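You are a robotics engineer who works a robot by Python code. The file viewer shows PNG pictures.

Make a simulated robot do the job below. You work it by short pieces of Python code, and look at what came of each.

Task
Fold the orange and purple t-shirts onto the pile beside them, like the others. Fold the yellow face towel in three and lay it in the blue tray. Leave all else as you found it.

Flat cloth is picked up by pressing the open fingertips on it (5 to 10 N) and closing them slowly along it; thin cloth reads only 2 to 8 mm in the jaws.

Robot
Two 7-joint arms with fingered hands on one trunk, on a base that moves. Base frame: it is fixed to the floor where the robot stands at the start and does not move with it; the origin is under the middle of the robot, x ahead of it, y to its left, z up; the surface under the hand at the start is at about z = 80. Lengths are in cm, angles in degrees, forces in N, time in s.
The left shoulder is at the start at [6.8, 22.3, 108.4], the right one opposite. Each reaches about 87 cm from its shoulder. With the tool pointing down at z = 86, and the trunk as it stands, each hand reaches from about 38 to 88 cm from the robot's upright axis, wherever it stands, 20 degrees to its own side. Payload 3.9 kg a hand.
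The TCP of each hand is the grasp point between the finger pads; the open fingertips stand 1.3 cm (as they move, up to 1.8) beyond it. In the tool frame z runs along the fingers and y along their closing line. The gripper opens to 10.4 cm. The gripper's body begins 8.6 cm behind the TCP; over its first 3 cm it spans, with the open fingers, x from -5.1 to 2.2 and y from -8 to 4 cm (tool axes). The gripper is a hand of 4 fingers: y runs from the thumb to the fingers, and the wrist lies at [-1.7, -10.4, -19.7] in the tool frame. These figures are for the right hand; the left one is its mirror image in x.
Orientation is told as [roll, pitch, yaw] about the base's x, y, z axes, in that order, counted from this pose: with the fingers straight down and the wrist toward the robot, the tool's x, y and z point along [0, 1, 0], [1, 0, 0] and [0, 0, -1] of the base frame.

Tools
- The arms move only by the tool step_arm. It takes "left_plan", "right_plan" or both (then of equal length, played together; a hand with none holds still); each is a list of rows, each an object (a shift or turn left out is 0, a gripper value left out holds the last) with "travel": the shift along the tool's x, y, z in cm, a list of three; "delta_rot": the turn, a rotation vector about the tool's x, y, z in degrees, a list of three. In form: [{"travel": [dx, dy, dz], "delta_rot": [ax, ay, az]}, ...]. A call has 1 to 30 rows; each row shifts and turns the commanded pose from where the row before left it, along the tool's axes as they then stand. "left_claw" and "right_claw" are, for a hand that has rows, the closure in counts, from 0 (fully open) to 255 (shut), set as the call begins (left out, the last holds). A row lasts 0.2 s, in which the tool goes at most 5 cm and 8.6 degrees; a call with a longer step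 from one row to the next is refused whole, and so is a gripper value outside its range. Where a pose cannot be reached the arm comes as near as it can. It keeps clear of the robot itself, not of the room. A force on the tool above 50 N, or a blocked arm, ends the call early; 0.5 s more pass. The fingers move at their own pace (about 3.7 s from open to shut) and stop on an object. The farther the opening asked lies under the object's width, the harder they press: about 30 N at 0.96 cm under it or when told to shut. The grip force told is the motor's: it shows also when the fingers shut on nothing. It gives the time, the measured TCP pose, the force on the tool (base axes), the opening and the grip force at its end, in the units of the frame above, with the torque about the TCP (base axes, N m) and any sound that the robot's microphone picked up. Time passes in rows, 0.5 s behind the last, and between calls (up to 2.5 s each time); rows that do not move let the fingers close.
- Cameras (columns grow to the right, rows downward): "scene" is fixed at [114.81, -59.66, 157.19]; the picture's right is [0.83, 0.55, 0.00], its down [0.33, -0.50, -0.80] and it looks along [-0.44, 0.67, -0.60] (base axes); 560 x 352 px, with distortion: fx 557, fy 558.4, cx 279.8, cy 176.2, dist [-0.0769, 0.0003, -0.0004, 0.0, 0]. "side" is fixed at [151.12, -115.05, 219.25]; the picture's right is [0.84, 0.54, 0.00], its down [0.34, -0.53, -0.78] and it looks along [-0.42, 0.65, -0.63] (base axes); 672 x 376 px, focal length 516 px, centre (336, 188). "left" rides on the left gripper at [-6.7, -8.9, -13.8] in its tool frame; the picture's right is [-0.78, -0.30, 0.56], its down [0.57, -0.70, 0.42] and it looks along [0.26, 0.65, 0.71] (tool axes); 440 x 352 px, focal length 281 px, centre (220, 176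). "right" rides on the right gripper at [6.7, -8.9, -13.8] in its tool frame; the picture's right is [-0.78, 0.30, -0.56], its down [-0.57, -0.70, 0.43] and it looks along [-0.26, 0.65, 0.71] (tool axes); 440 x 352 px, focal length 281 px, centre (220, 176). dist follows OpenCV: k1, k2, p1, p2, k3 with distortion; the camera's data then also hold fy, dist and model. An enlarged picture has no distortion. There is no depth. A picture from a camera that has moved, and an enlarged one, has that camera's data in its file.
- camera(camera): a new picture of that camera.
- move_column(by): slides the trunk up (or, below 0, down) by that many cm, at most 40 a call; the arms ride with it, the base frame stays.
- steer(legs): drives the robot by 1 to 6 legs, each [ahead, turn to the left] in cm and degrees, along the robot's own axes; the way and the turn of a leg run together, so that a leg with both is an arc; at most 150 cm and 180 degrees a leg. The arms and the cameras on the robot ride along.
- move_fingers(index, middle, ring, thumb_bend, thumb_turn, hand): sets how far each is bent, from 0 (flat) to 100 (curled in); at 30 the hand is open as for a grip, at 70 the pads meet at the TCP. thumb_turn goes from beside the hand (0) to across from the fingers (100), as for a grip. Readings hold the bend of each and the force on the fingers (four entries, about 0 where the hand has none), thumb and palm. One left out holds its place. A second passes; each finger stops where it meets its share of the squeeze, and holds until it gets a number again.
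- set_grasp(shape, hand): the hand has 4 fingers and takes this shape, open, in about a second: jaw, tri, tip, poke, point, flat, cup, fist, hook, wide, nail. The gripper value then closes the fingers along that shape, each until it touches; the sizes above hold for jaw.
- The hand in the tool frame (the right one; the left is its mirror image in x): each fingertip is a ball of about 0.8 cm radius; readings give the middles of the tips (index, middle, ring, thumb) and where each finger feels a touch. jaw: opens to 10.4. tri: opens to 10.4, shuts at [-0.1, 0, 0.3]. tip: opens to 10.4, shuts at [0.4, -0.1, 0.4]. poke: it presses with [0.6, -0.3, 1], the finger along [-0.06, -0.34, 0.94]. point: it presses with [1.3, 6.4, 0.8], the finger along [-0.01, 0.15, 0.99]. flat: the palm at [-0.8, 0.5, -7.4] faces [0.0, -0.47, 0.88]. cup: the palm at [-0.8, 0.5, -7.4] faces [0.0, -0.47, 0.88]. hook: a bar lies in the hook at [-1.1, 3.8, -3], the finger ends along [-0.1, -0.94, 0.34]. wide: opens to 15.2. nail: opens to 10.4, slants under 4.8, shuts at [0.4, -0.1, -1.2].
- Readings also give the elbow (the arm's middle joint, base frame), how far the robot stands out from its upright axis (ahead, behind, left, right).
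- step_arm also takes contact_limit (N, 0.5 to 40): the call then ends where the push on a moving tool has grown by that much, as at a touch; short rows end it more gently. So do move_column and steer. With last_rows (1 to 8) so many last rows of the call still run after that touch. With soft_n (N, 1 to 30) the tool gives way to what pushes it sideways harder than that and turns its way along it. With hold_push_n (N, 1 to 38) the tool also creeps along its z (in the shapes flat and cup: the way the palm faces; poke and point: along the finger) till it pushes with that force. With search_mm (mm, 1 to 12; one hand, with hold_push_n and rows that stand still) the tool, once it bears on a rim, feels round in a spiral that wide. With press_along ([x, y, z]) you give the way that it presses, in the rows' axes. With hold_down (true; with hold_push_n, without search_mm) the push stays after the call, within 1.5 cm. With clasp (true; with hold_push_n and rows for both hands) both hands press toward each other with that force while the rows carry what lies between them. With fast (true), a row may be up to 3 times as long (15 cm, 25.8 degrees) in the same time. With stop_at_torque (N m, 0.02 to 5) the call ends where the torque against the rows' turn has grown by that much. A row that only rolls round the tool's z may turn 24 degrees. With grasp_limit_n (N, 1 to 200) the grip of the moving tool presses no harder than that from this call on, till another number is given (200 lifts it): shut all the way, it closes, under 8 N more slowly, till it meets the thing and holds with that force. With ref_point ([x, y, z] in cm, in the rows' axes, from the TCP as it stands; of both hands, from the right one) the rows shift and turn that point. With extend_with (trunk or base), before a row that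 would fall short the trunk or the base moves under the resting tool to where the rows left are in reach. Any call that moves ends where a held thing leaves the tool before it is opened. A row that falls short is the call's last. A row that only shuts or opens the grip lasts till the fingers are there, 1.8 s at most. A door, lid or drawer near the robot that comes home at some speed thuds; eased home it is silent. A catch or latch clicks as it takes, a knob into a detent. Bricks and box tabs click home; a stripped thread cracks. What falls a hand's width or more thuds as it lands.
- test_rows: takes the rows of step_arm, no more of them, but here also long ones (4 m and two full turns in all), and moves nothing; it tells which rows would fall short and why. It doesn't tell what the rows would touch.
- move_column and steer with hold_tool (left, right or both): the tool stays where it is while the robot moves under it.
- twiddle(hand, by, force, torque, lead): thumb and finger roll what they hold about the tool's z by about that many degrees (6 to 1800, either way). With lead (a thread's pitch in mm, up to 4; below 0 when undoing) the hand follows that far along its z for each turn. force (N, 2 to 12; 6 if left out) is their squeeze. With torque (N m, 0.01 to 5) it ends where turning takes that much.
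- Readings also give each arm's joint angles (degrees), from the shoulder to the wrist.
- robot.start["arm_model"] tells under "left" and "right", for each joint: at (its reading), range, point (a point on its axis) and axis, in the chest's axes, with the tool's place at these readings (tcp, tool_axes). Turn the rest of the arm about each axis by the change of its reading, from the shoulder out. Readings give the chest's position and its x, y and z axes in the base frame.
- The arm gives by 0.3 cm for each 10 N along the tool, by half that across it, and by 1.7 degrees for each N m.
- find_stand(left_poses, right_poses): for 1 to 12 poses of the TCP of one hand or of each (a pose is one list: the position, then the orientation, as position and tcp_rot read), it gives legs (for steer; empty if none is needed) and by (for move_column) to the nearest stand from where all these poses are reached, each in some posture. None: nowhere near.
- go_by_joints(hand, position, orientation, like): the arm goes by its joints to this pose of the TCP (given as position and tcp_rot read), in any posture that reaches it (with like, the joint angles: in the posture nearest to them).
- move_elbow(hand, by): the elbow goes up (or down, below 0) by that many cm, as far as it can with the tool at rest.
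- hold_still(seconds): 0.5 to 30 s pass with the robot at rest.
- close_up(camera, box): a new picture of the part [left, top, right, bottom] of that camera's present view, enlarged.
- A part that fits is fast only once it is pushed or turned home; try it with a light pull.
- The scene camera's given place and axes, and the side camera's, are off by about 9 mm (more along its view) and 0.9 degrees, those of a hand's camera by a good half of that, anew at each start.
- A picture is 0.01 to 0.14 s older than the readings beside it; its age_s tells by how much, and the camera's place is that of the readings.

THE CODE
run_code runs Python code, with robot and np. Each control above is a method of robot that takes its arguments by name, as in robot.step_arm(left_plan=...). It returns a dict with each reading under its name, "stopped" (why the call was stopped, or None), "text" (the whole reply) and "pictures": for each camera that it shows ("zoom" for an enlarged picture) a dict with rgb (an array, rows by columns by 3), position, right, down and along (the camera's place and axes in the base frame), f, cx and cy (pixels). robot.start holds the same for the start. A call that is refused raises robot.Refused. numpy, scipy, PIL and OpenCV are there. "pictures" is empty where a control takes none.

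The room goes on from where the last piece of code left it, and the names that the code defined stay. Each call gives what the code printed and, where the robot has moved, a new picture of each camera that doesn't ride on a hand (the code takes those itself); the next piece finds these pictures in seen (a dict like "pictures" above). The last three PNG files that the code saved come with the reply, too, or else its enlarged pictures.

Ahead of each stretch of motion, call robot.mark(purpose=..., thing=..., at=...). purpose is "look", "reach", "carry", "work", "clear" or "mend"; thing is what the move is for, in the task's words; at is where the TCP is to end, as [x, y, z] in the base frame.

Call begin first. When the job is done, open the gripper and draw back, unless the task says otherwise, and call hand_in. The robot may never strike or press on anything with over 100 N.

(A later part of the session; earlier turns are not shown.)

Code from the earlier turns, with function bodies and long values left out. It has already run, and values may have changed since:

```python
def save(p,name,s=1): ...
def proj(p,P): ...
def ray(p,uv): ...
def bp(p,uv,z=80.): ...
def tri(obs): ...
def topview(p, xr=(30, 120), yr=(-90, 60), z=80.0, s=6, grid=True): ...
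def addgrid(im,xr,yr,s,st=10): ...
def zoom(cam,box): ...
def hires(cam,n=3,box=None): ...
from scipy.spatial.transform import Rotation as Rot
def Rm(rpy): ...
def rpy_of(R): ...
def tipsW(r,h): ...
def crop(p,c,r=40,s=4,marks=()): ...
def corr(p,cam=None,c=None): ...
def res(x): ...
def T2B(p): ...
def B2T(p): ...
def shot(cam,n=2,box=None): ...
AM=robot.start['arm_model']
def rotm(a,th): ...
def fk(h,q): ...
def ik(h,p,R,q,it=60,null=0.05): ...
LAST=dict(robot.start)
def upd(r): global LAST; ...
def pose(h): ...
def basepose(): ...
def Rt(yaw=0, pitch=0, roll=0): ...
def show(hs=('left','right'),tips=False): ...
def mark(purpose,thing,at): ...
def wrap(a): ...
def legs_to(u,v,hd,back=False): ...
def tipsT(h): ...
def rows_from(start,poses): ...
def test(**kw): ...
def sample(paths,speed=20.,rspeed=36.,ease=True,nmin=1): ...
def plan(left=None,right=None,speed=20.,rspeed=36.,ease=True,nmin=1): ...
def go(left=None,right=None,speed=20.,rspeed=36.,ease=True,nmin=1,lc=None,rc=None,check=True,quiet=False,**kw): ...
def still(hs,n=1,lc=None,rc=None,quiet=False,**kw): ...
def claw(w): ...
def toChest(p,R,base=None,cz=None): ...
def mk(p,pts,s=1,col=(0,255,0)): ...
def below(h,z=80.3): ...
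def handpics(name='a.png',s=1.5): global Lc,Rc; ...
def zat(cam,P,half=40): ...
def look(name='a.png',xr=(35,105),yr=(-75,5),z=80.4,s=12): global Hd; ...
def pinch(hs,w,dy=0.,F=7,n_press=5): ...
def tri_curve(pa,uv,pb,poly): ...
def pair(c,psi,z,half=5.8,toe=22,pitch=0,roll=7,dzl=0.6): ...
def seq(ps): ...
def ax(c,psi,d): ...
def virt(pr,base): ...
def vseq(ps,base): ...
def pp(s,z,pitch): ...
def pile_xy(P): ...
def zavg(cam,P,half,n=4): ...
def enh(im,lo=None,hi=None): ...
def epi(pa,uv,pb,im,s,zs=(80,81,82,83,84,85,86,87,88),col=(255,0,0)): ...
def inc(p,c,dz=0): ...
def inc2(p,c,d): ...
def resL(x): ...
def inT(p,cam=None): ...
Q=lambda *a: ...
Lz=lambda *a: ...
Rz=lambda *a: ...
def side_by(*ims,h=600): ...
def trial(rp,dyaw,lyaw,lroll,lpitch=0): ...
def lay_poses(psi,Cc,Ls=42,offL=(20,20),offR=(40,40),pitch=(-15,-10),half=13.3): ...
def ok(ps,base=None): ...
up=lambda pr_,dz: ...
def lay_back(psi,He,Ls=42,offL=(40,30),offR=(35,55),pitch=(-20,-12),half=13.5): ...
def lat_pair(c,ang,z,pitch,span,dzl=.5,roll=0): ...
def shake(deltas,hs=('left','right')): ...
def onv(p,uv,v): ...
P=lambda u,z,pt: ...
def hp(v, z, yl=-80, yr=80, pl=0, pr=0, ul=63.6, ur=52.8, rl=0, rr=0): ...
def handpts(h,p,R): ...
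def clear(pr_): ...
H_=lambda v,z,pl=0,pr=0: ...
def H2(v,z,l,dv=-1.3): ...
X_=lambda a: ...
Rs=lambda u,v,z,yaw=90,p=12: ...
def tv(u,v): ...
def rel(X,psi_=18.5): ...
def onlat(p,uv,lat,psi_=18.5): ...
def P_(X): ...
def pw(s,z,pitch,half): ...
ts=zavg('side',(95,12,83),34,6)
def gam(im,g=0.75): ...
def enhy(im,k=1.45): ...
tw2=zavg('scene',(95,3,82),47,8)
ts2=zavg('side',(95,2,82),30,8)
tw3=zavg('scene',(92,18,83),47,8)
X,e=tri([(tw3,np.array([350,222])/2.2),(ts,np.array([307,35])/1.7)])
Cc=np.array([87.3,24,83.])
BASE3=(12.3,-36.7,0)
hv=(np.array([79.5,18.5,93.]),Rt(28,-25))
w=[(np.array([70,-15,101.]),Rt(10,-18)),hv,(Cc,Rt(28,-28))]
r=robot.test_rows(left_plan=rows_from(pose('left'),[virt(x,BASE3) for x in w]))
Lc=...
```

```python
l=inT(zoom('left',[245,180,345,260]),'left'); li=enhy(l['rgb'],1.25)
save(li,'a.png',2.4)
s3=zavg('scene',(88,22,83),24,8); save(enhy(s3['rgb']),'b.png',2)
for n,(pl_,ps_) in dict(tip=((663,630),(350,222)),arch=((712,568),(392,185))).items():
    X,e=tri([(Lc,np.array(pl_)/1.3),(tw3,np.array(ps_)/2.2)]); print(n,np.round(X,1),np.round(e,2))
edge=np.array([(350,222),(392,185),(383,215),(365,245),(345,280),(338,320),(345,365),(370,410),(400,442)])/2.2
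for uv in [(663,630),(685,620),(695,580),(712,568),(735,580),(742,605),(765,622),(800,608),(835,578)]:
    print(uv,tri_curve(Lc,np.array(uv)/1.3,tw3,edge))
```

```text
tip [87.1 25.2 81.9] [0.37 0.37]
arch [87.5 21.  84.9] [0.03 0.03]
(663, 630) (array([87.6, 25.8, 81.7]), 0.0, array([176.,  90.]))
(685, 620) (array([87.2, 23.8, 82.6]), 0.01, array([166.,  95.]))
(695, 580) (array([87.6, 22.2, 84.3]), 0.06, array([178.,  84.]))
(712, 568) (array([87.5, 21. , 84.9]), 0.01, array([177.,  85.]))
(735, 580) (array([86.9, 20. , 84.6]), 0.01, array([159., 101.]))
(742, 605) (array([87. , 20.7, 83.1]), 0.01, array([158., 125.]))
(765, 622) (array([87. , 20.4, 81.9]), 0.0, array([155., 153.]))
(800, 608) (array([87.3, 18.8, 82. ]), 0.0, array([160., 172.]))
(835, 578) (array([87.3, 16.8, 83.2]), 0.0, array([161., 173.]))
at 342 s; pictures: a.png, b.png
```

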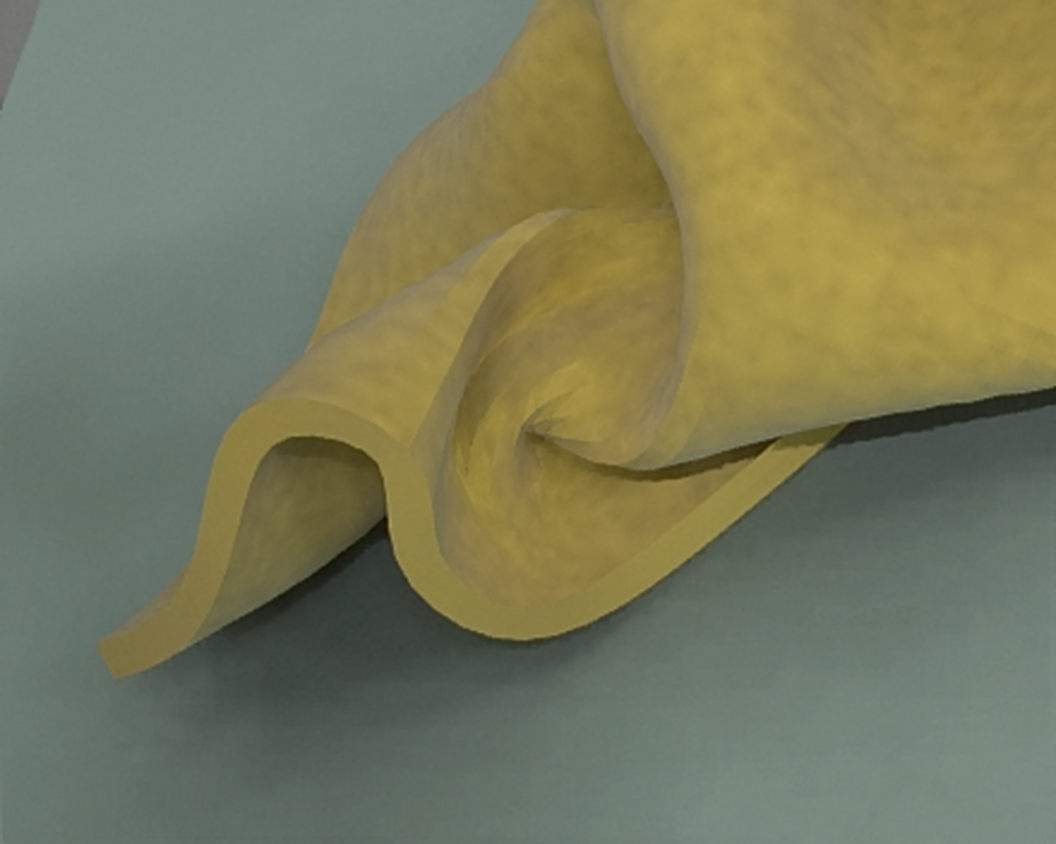

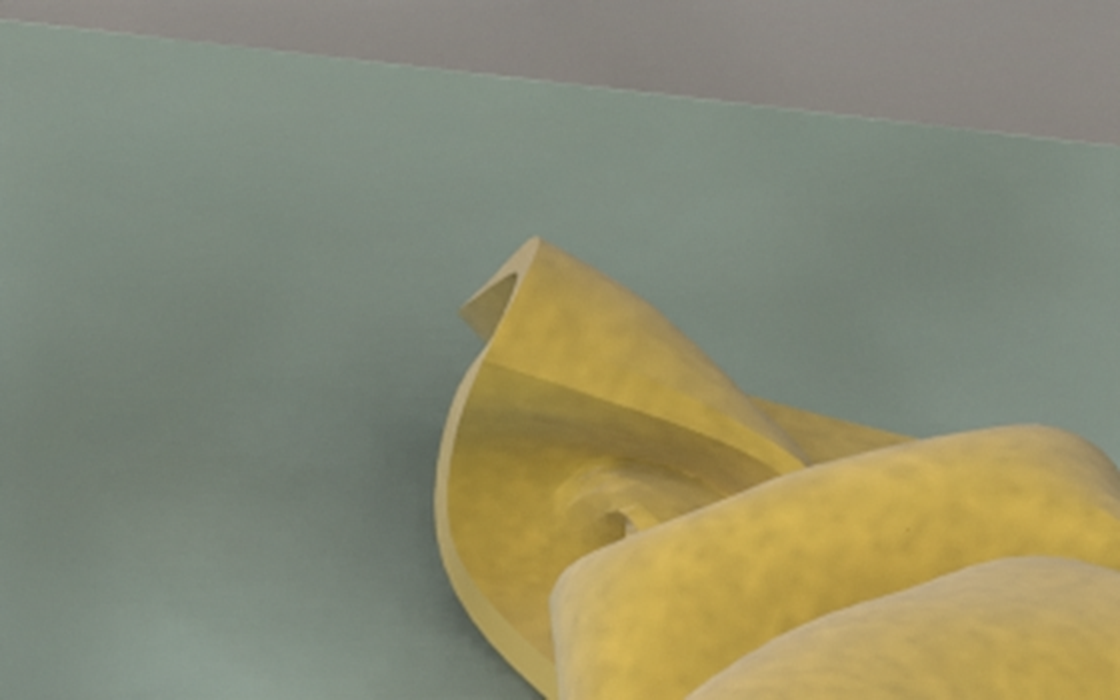

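```python
Rg=Rt(35,-27); tips=np.array(LAST['left_fingertips']); print(tips)
def at_thumb(P,R=Rg): return (np.array(P,float)-R@tips[3],R)
pre=at_thumb((84.3,23.0,81.7)); fin=at_thumb((88.0,23.0,81.55))
print(np.round(fin[0]+tips@Rg.T,1))
r=robot.test_rows(left_plan=rows_from(pose('left'),[pre,fin])); print(r['text'][:200])
for z in (80.5,81,81.5): print(z,[np.round(bp(l,np.array(uv)/2.4,z),1) for uv in [(200,640),(300,575),(385,520)]])
mark('reach','yellow face towel: free corner',fin[0])
go(left=[(pre[0]+[-1.8,-0.8,3],Rg),pre],speed=12)
l=inT(zoom('left',[180,150,340,278]),'left'); save(mk(dict(l,rgb=enhy(l['rgb'],1.1)),[(87.2,25.3,81.9),(87.5,21.2,84.9),(88,23,81.55)],2.2),'a.png')
s3=zavg('scene',(86,22,83),34,6); save(enhy(s3['rgb']),'b.png',2)
```

```text
[[-0.97  3.01  0.4 ]
 [ 1.09  2.97  0.34]
 [ 3.19  3.05  0.01]
 [ 0.05 -3.12  0.36]]
[[93.1 25.3 84.3]
 [91.8 27.  84.3]
 [90.6 28.6 84.7]
 [88.  23.  81.6]]
left hand would fall short: row 2 (row 2: the arm is stretched; short by 1.3 cm and 0.0 degrees; the last pose is in reach with the trunk moved by -5.0 cm; with extend_with the robot looks for a place
80.5 [array([88.7, 25.7, 80.5]), array([89.4, 24.4, 80.5]), array([89.9, 23.4, 80.5])]
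81 [array([88.3, 25.2, 81. ]), array([88.9, 24. , 81. ]), array([89.5, 23. , 81. ])]
81.5 [array([87.9, 24.7, 81.5]), array([88.5, 23.6, 81.5]), array([89. , 22.6, 81.5])]
t 343.8 stopped None base [ 12.4 -37.    0.5] chest z 116.39
  left [86.47 24.43 83.4 ] rpy [  0.2 -27.   35.1] F [ 0.1 -0.1 -2.1] w 4.48 g 0.0 ff [0.0, 0.1, 0.0, 0.1, 0.1, 0.0] q [ 45.  54. -62.  39.   3. -22.  96.] elb [ 39.   5. 106.]
at 344 s; pictures: scene, side, a.png, b.png
```

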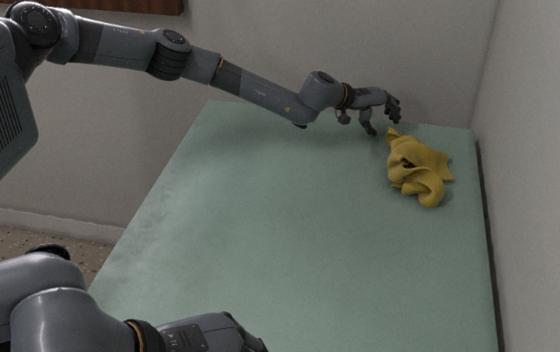

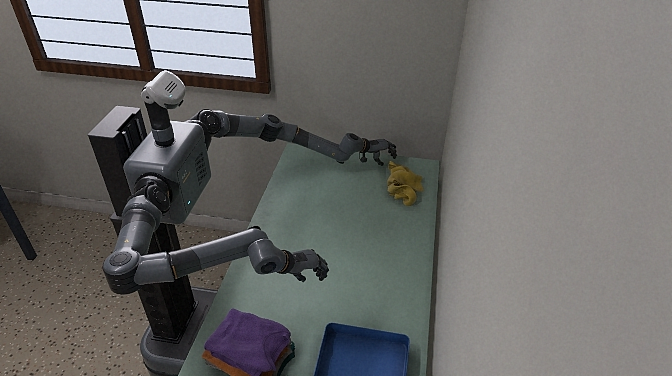

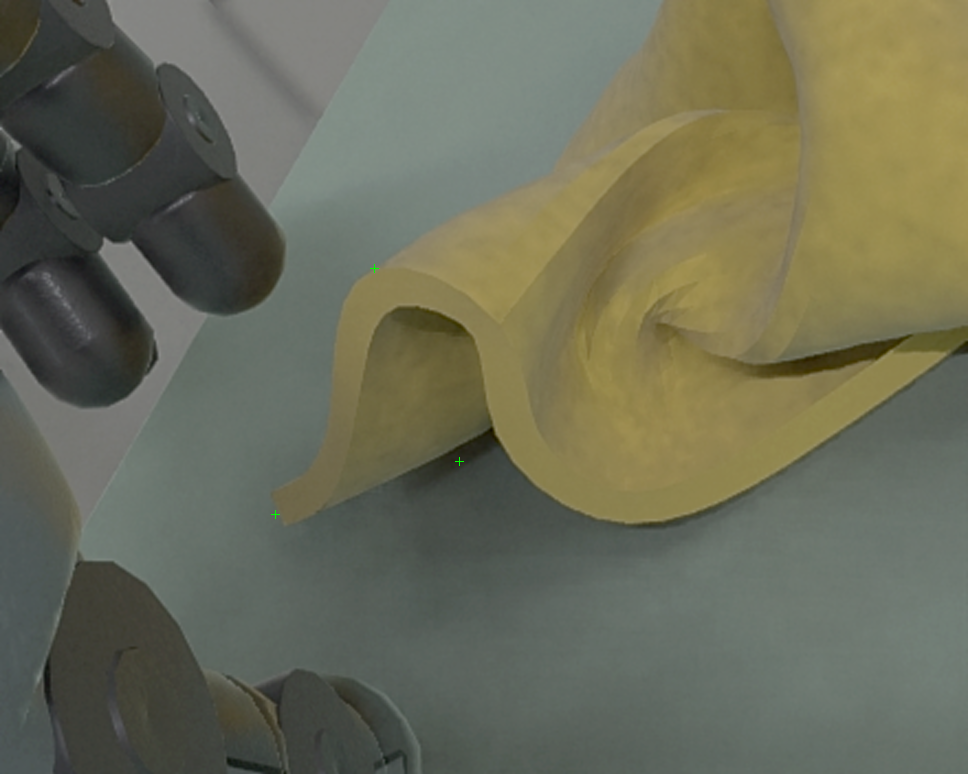

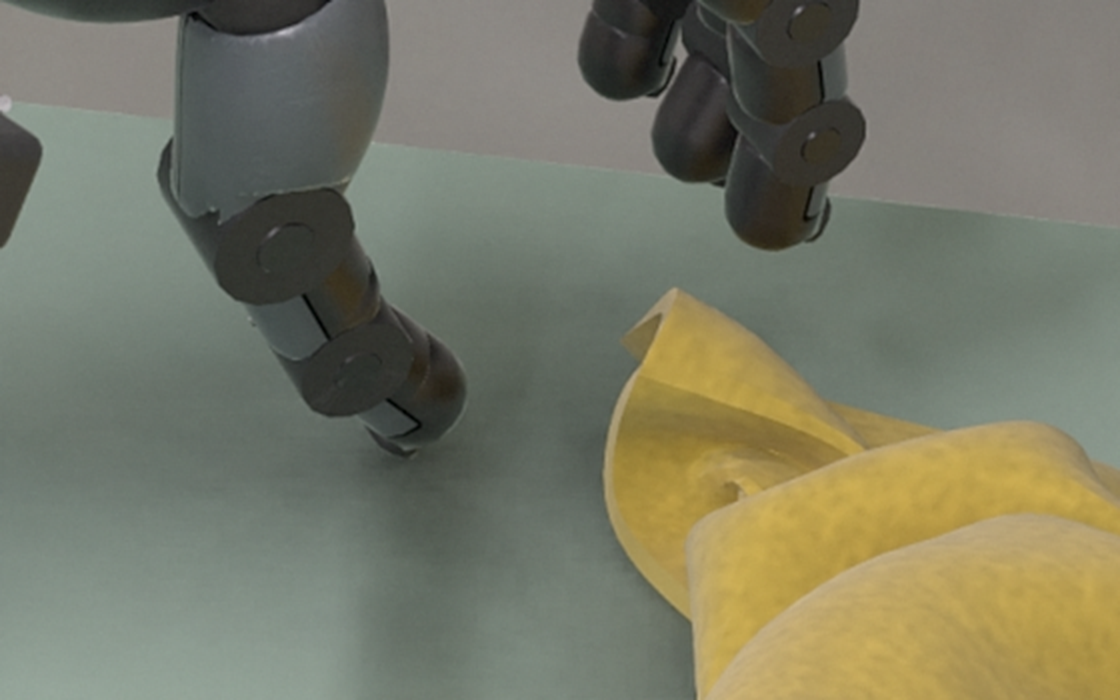

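```python
X,e=tri([(l,np.array([278,510])/2.2),(s3,np.array([622,340])/2),(Lc,np.array([663,630])/1.3)]); print('tip',np.round(X,1),np.round(e,2))
edge2=np.array([(622,340),(650,312),(676,290),(664,315),(655,345),(638,373),(612,420),(605,470),(615,530),(650,585),(688,615)])/2
for uv in [(278,510),(325,470),(345,380),(365,300),(410,285),(470,305),(500,380),(520,450),(600,505),(700,500),(850,410)]:
    print(uv,tri_curve(l,np.array(uv)/2.2,s3,edge2))
print(np.round(tipsT('left'),1)); 
print('thumb seen',tri([(l,np.array([365,735])/2.2),(s3,np.array([420,395])/2)]))
print(np.round(proj(s3,tipsT('left'))*2))
for z in (80.5,81,81.5,82): print(z,[np.round(bp(l,np.array(uv)/2.2,z),1) for uv in [(325,508),(410,470),(490,428)]])
```

```text
tip [87.1 25.1 81.9] [0.1  0.45 0.36]
(278, 510) (array([87.6, 25.9, 81.5]), 0.0, array([332., 157.]))
(325, 470) (array([87.2, 23.8, 82.6]), 0.0, array([320., 161.]))
(345, 380) (array([87.4, 22.7, 83.6]), 0.01, array([330., 152.]))
(365, 300) (array([87.6, 21.8, 84.5]), 0.0, array([338., 145.]))
(410, 285) (array([87.5, 21. , 84.6]), 0.0, array([334., 154.]))
(470, 305) (array([87.4, 20.4, 84.3]), 0.0, array([328., 172.]))
(500, 380) (array([87.1, 20.5, 83.5]), 0.0, array([316., 192.]))
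(520, 450) (array([86.9, 20.7, 82.8]), 0.01, array([307., 208.]))
(600, 505) (array([87. , 20.4, 81.8]), 0.0, array([303., 239.]))
(700, 500) (array([87.2, 19.6, 81.5]), 0.01, array([308., 265.]))
(850, 410) (array([87.5, 17.7, 82.1]), 0.0, array([319., 283.]))
[[89.4 25.3 84.4]
 [88.1 26.9 84.4]
 [86.9 28.6 84.8]
 [84.3 23.  81.7]]
thumb seen (array([84.07, 21.66, 82.26]), [0.08847714793906128, 0.08847714793903091])
[[804. 187.]
 [728. 121.]
 [653.  39.]
 [440. 380.]]
80.5 [array([88.4, 26.4, 80.5]), array([88.9, 25.1, 80.5]), array([89.5, 24. , 80.5])]
81 [array([88. , 25.7, 81. ]), array([88.5, 24.5, 81. ]), array([89. , 23.4, 81. ])]
81.5 [array([87.6, 25. , 81.5]), array([88. , 23.8, 81.5]), array([88.5, 22.8, 81.5])]
82 [array([87.1, 24.3, 82. ]), array([87.6, 23.2, 82. ]), array([88. , 22.2, 82. ])]
at 344 s; pictures: none, as the robot has not moved
```

```python
upd(robot.move_column(by=-5,hold_tool='left')); show()
fin=at_thumb((88.15,22.8,81.9))
go(left=[fin],speed=6)
l=inT(zoom('left',[170,170,310,282]),'left'); save(enhy(l['rgb'],1.1),'a.png',2.2)
s3=zavg('scene',(87,22,83),30,6); save(enhy(s3['rgb']),'b.png',2)
```

```text
t 345.3 stopped None base [ 12.4 -37.    0.5] chest z 111.53
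  left [86.47 24.52 83.49] rpy [  0.3 -27.1  35.1] F [-0.2 -0.2 -2.5] w 4.48 g 0.1 ff [0.0, 0.1, 0.0, 0.0, 0.0, 0.1] q [ 48.  63. -66.  51.  12. -27.  91.] elb [ 38.   8. 104.]
  right [ 71.22 -63.59  96.02] rpy [  2.6 -11.3  39.2] F [ 0.5  0.4 -0.1] w 2.99 g 0.1 ff [0.0, 0.0, 0.0, 0.0, 0.0, 0.0] q [ 37.  91. -34. 115. 102. -42.  -7.] elb [ 29. -87. 114.]
t 346.7 stopped None base [ 12.4 -37.    0.5] chest z 111.52
  left [90.31 24.17 83.58] rpy [ -0.2 -26.7  35.2] F [-0.1 -0.5 -2.1] w 4.48 g 0.0 ff [0.0, 0.1, 0.1, 0.0, 0.0, 0.0] q [ 56.  50. -70.  29.  22. -20.  81.] elb [ 43.   2. 103.]
at 347 s; pictures: scene, side, a.png, b.png
```

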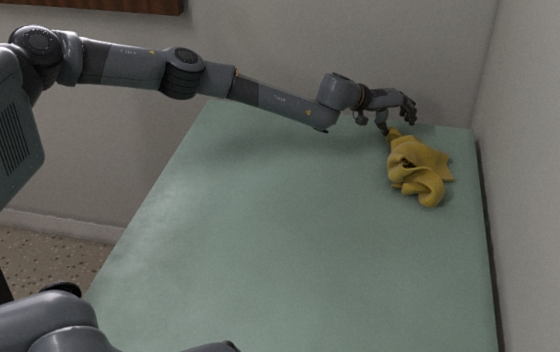

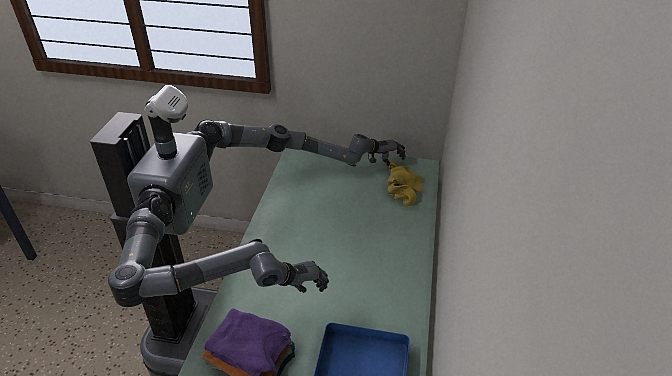

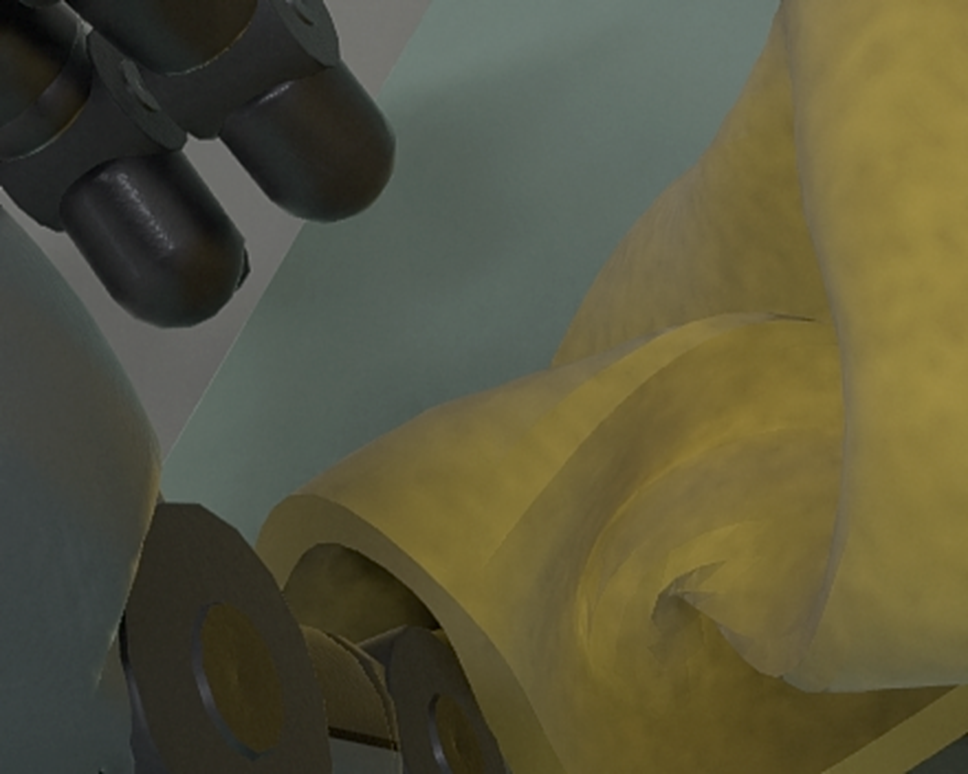

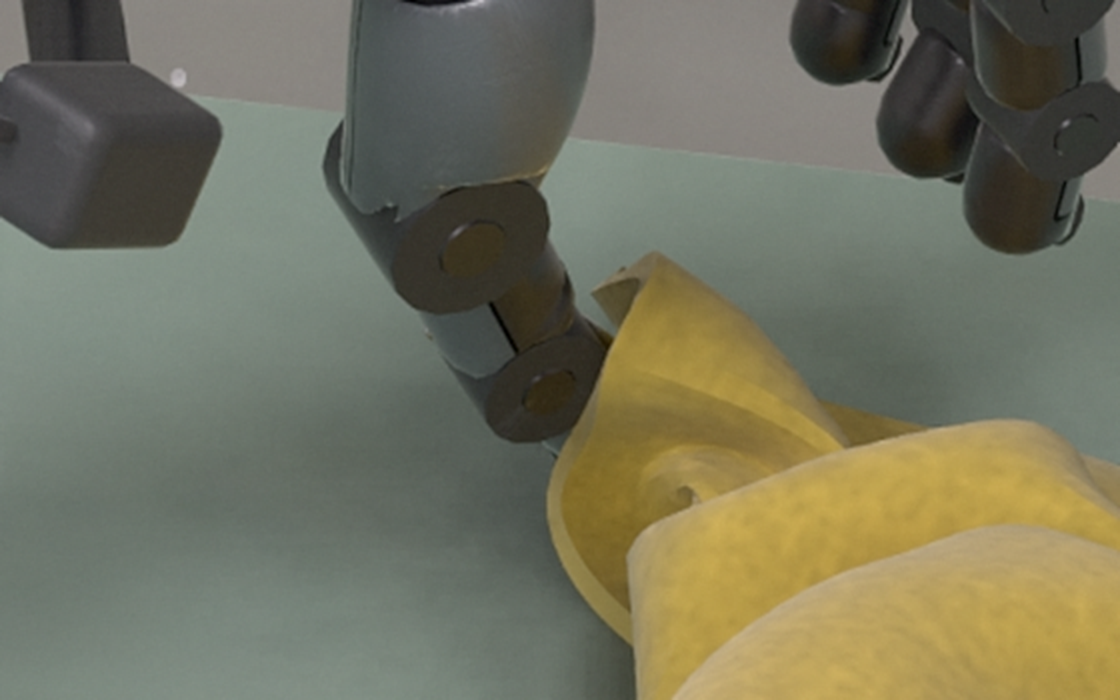

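```python
p,R=pose('left')
go(left=[(p+R@[0,-1.6,0]+[0,0,0.5],R)],nmin=9,ease=False,lc=255)
show(['left'],True)
mark('carry','yellow face towel: lift by the corner to spread it',(72,-22,128))
p,R=pose('left')
go(left=[(p+[-1,-1.5,5],R),(p+[-2,-5,12],Rt(30,-27))],speed=12)
l=inT(zoom('left',[150,150,400,350]),'left'); save(enhy(l['rgb'],1.1),'a.png',2.2)
s3=zavg('scene',(90,15,88),70,4); save(enhy(s3['rgb']),'b.png',2)
```

```text
t 349.0 stopped None base [ 12.4 -37.    0.5] chest z 111.52
  left [89.15 23.44 83.38] rpy [ -0.3 -26.7  35.2] F [-0.  -0.3 -2.4] w 0.0 g 10.2 ff [0.1, 0.0, 0.0, 0.0, 0.1, 0.0] q [ 52.  56. -67.  40.  16. -25.  86.] elb [ 40.   5. 104.]
t 349.0 stopped None base [ 12.4 -37.    0.5] chest z 111.52
  left [89.15 23.44 83.38] rpy [ -0.3 -26.7  35.2] F [-0.  -0.3 -2.4] w 0.0 g 10.2 ff [0.1, 0.0, 0.0, 0.0, 0.1, 0.0] q [ 52.  56. -67.  40.  16. -25.  86.] elb [ 40.   5. 104.]
     tips [[-0.69, 0.6, 0.57], [1.08, 0.4, 0.54], [2.87, 0.03, 0.01], [0.01, -1.12, 0.38]] [68.0, 71.0, 72.0, 70.0, 100.0]
t 350.9 stopped None base [ 12.4 -37.    0.5] chest z 111.3
  left [87.08 18.41 95.41] rpy [ -0.1 -27.3  29.8] F [-0.  -0.5 -2.4] w 0.0 g 29.6 ff [0.0, 0.0, 0.0, 0.0, 0.0, 0.0] q [ 55.  76. -64.  74.  26. -38.  79.] elb [ 35.  11. 110.]
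at 351 s; pictures: scene, side, a.png, b.png
```

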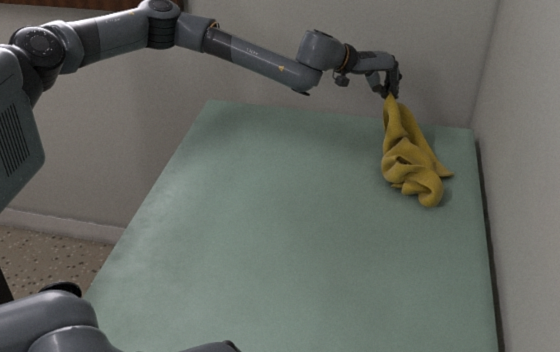

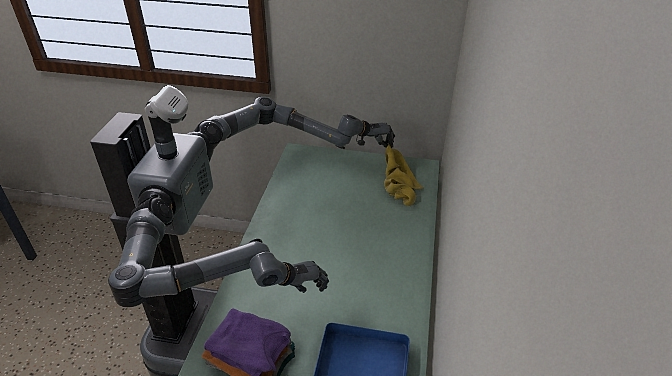

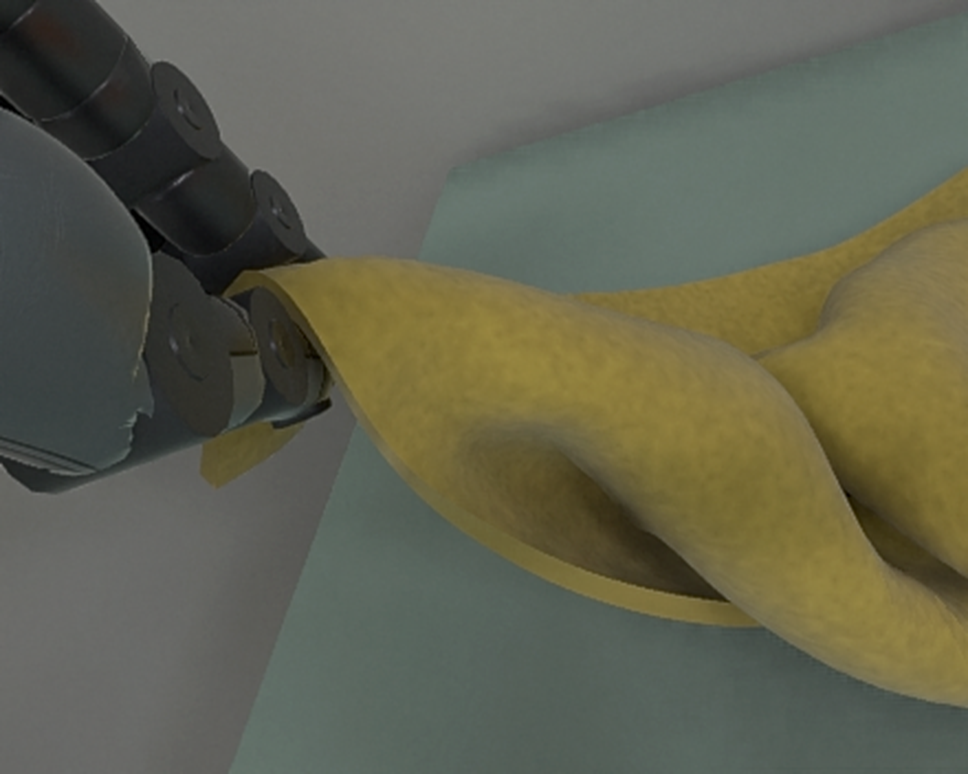

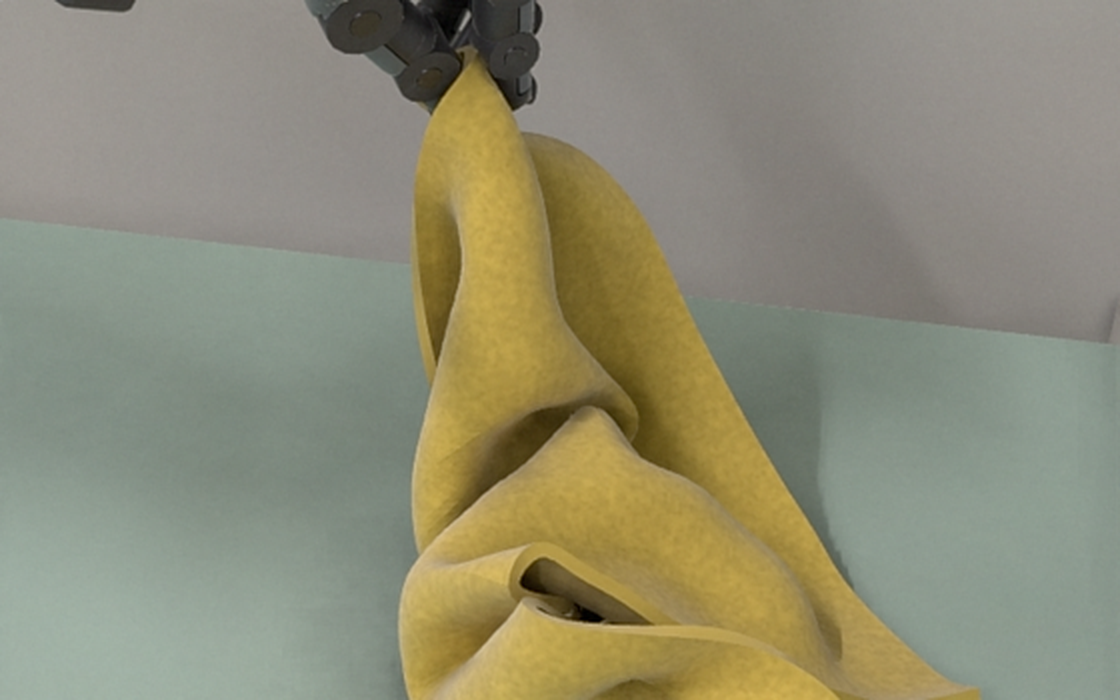

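```python
go(left=[(np.array([85,10,110.]),Rt(22,-30)),(np.array([83,-6,123.]),Rt(10,-35)),(np.array([82,-22,127.]),Rt(0,-38))],speed=20)
upd(robot.hold_still(seconds=0.6))
s3=zavg('scene',(82,-22,104),190,3); save(enhy(s3['rgb']),'a.png',2)
s4=zavg('side',(82,-22,104),95,4); save(enhy(s4['rgb']),'b.png',1.7)
Lc=shot('left',2); Rc=shot('right',2)
save(np.hstack([enhy(Lc['rgb'],1.1),enhy(Rc['rgb'],1.1)]),'c.png',1)
```

```text
t 354.5 stopped None base [ 12.4 -37.    0.5] chest z 111.3
  left [ 82.19 -22.15 126.9 ] rpy [  0.1 -37.8   0. ] F [-0.4  0.4 -3.7] w 0.0 g 29.8 ff [0.0, 0.0, 0.0, 0.1, 0.0, 0.1] q [ 90.  65. -58. 104.  42. -68.  65.] elb [ 42.   4. 120.]
at 358 s; pictures: scene, side, a.png, b.png, c.png
```

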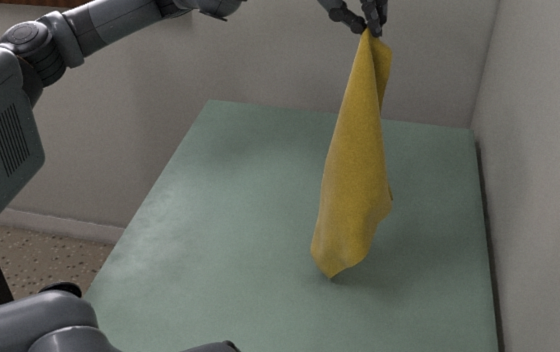

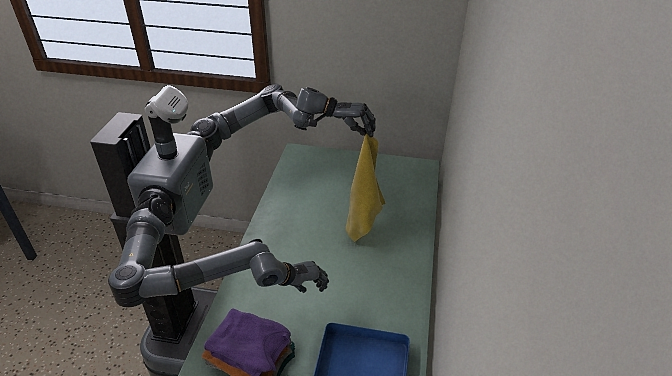

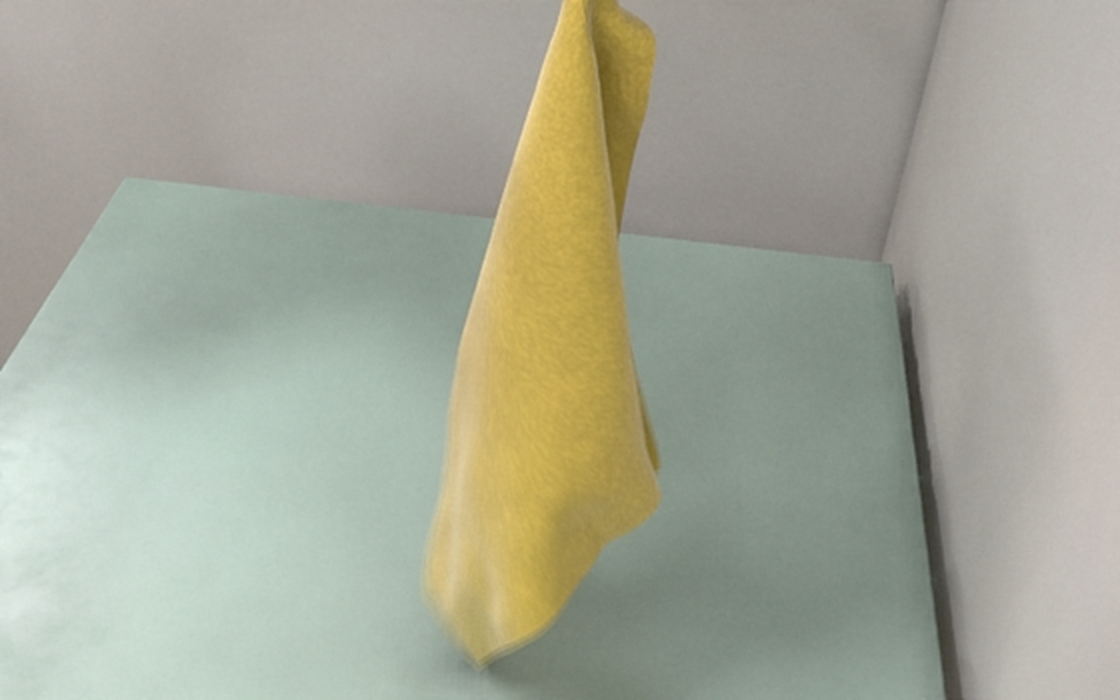

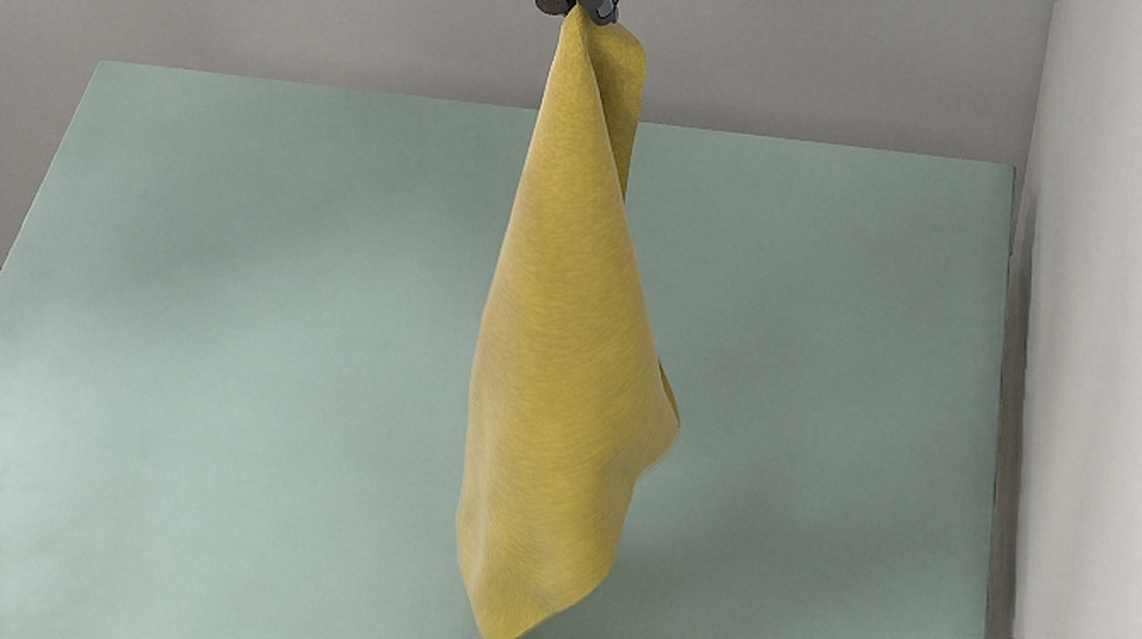

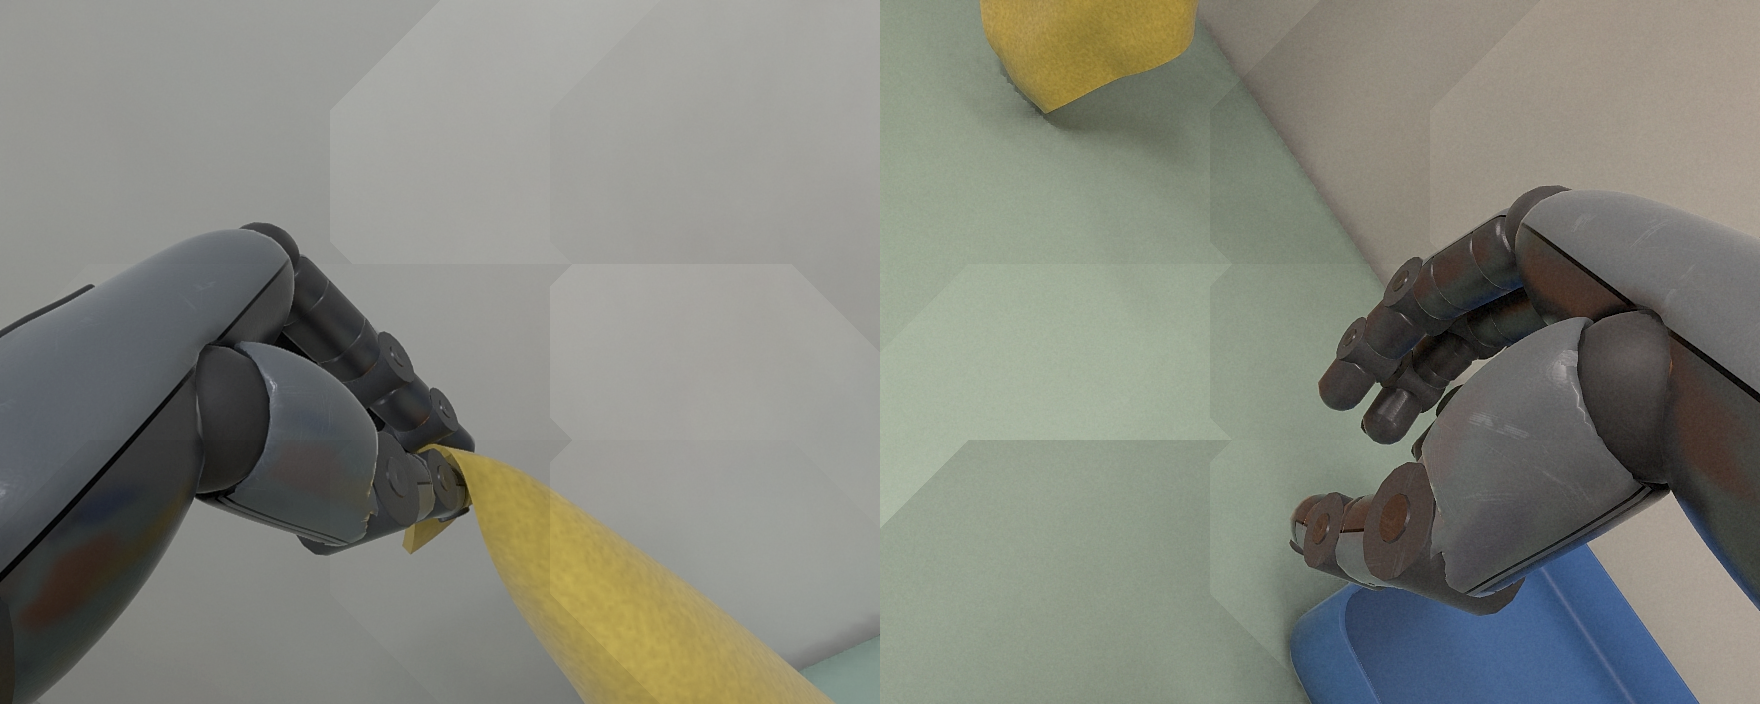

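```python
print(AM['left']['rg'],AM['right']['rg'])
def trial(h,w):
    t=robot.test_rows(**{h+'_plan':rows_from(pose(h),w)})['text'].split('\n')[0]
    return 'OK' if t.startswith('every') else t[:150]
for P in [(82,-22,127),(76,-15,127),(76,-5,127),(80,-30,127)]:
    for pit in (-38,-15):
        res=[]
        for yaw in (40,60,80,100):
            w=[(pose('left')[0]*(1-s)+np.array(P)*s,Rt(yaw*s,-38*(1-s)+pit*s)) for s in (.25,.5,.75,1)]
            res.append(trial('left',w)[:2])
        print(P,pit,res)
def HS(alpha,tilt=0,roll=90):
    # right-hand handshake: fingers along azimuth alpha, tilted down by tilt, index side up
    return Rot.from_euler('z',alpha,degrees=True).as_matrix()@Rot.from_euler('y',tilt,degrees=True).as_matrix()@Rt(-90,0,roll)
print(np.round(HS(40),2))
for al in (0,20,40,70):
    print(al,trial('right',[(np.array([69,-45,98.]),Rt(10,-15,45)),(np.array([68,-27,97.]),HS(al)),(np.array([78,-22,96.]),HS(al))]))
```

```text
[[ -66.  170.]
 [ -23.  147.]
 [-147.  147.]
 [   2.  144.]
 [-164.  164.]
 [-115.  115.]
 [-172.  172.]] [[ -66.  170.]
 [ -23.  147.]
 [-147.  147.]
 [   2.  144.]
 [-164.  164.]
 [-115.  115.]
 [-172.  172.]]
(82, -22, 127) -38 ['OK', 'OK', 'le', 'le']
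(82, -22, 127) -15 ['OK', 'OK', 'le', 'le']
(76, -15, 127) -38 ['OK', 'OK', 'OK', 'le']
(76, -15, 127) -15 ['OK', 'OK', 'OK', 'le']
(76, -5, 127) -38 ['OK', 'OK', 'OK', 'OK']
(76, -5, 127) -15 ['OK', 'OK', 'OK', 'OK']
(80, -30, 127) -38 ['OK', 'OK', 'le', 'le']
(80, -30, 127) -15 ['OK', 'OK', 'le', 'le']
[[ 0.    0.64  0.77]
 [ 0.   -0.77  0.64]
 [ 1.    0.   -0.  ]]
0 right hand would fall short: row 2, 3 (row 2: the arm would meet the robot's body; short by 1.5 cm and 9.0 degrees; the last pose is in reach with the
20 right hand would fall short: row 3 (row 3: the arm would meet the robot's body; short by 6.5 cm and 0.0 degrees; another posture of the arm reaches th
40 OK
70 OK
at 361 s; pictures: scene, side
```

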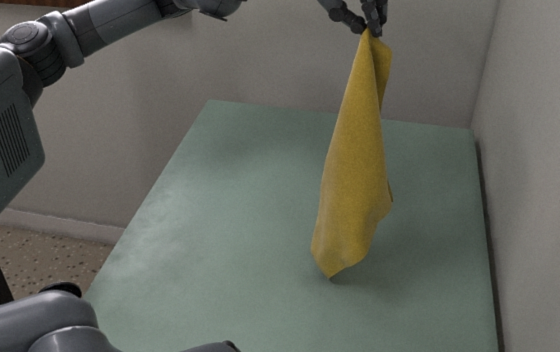

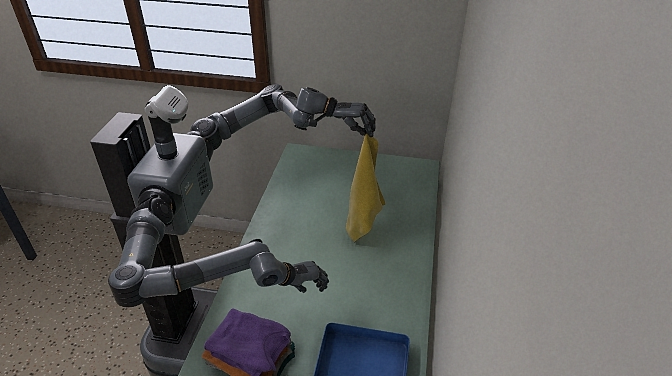

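```python
Lp=[(np.array([80.5,-19,127.5]),Rt(25,-35)),(np.array([79,-16,128.]),Rt(50,-32)),(np.array([77.5,-13,128.]),Rt(75,-30))]
Rp=[(np.array([70,-50,97.]),Rt(20,-12,30)),(np.array([68,-38,97.5]),HS(55,15,70)),(np.array([66,-26,97.5]),HS(55))]
print(trial('left',Lp),trial('right',Rp))
mark('reach','yellow face towel: second corner',(72,-16,97))
go(left=Lp,right=Rp,speed=18,rspeed=34,rc=claw(5))
s3=zavg('scene',(78,-13,100),150,2); save(enhy(s3['rgb']),'a.png',2)
s4=zavg('side',(78,-13,100),80,3); save(enhy(s4['rgb']),'b.png',1.7)
Lc=shot('left',1); Rc=shot('right',2)
save(enhy(Rc['rgb'],1.15),'c.png',1.3)
```

```text
OK OK
t 365.8 stopped None base [ 12.4 -37.    0.5] chest z 111.43
  left [ 77.51 -12.99 128.08] rpy [ -0.2 -30.3  75.2] F [ 0.5 -1.1 -2.4] w 0.0 g 30.1 ff [0.0, 0.1, 0.1, 0.0, 0.0, 0.0] q [ 129.   42. -109.   70.   72. -115.  104.] elb [ 43. -11. 133.]
  right [ 66.   -25.94  97.44] rpy [ 89.8  -0.  -34.8] F [ 1.1 -0.8 -1.2] w 4.98 g 0.1 ff [0.1, 0.0, 0.1, 0.0, 0.0, 0.0] q [ 14.  15. -53. 110. -55. -46. 159.] elb [ 29. -63.  84.]
at 368 s; pictures: scene, side, a.png, b.png, c.png
```

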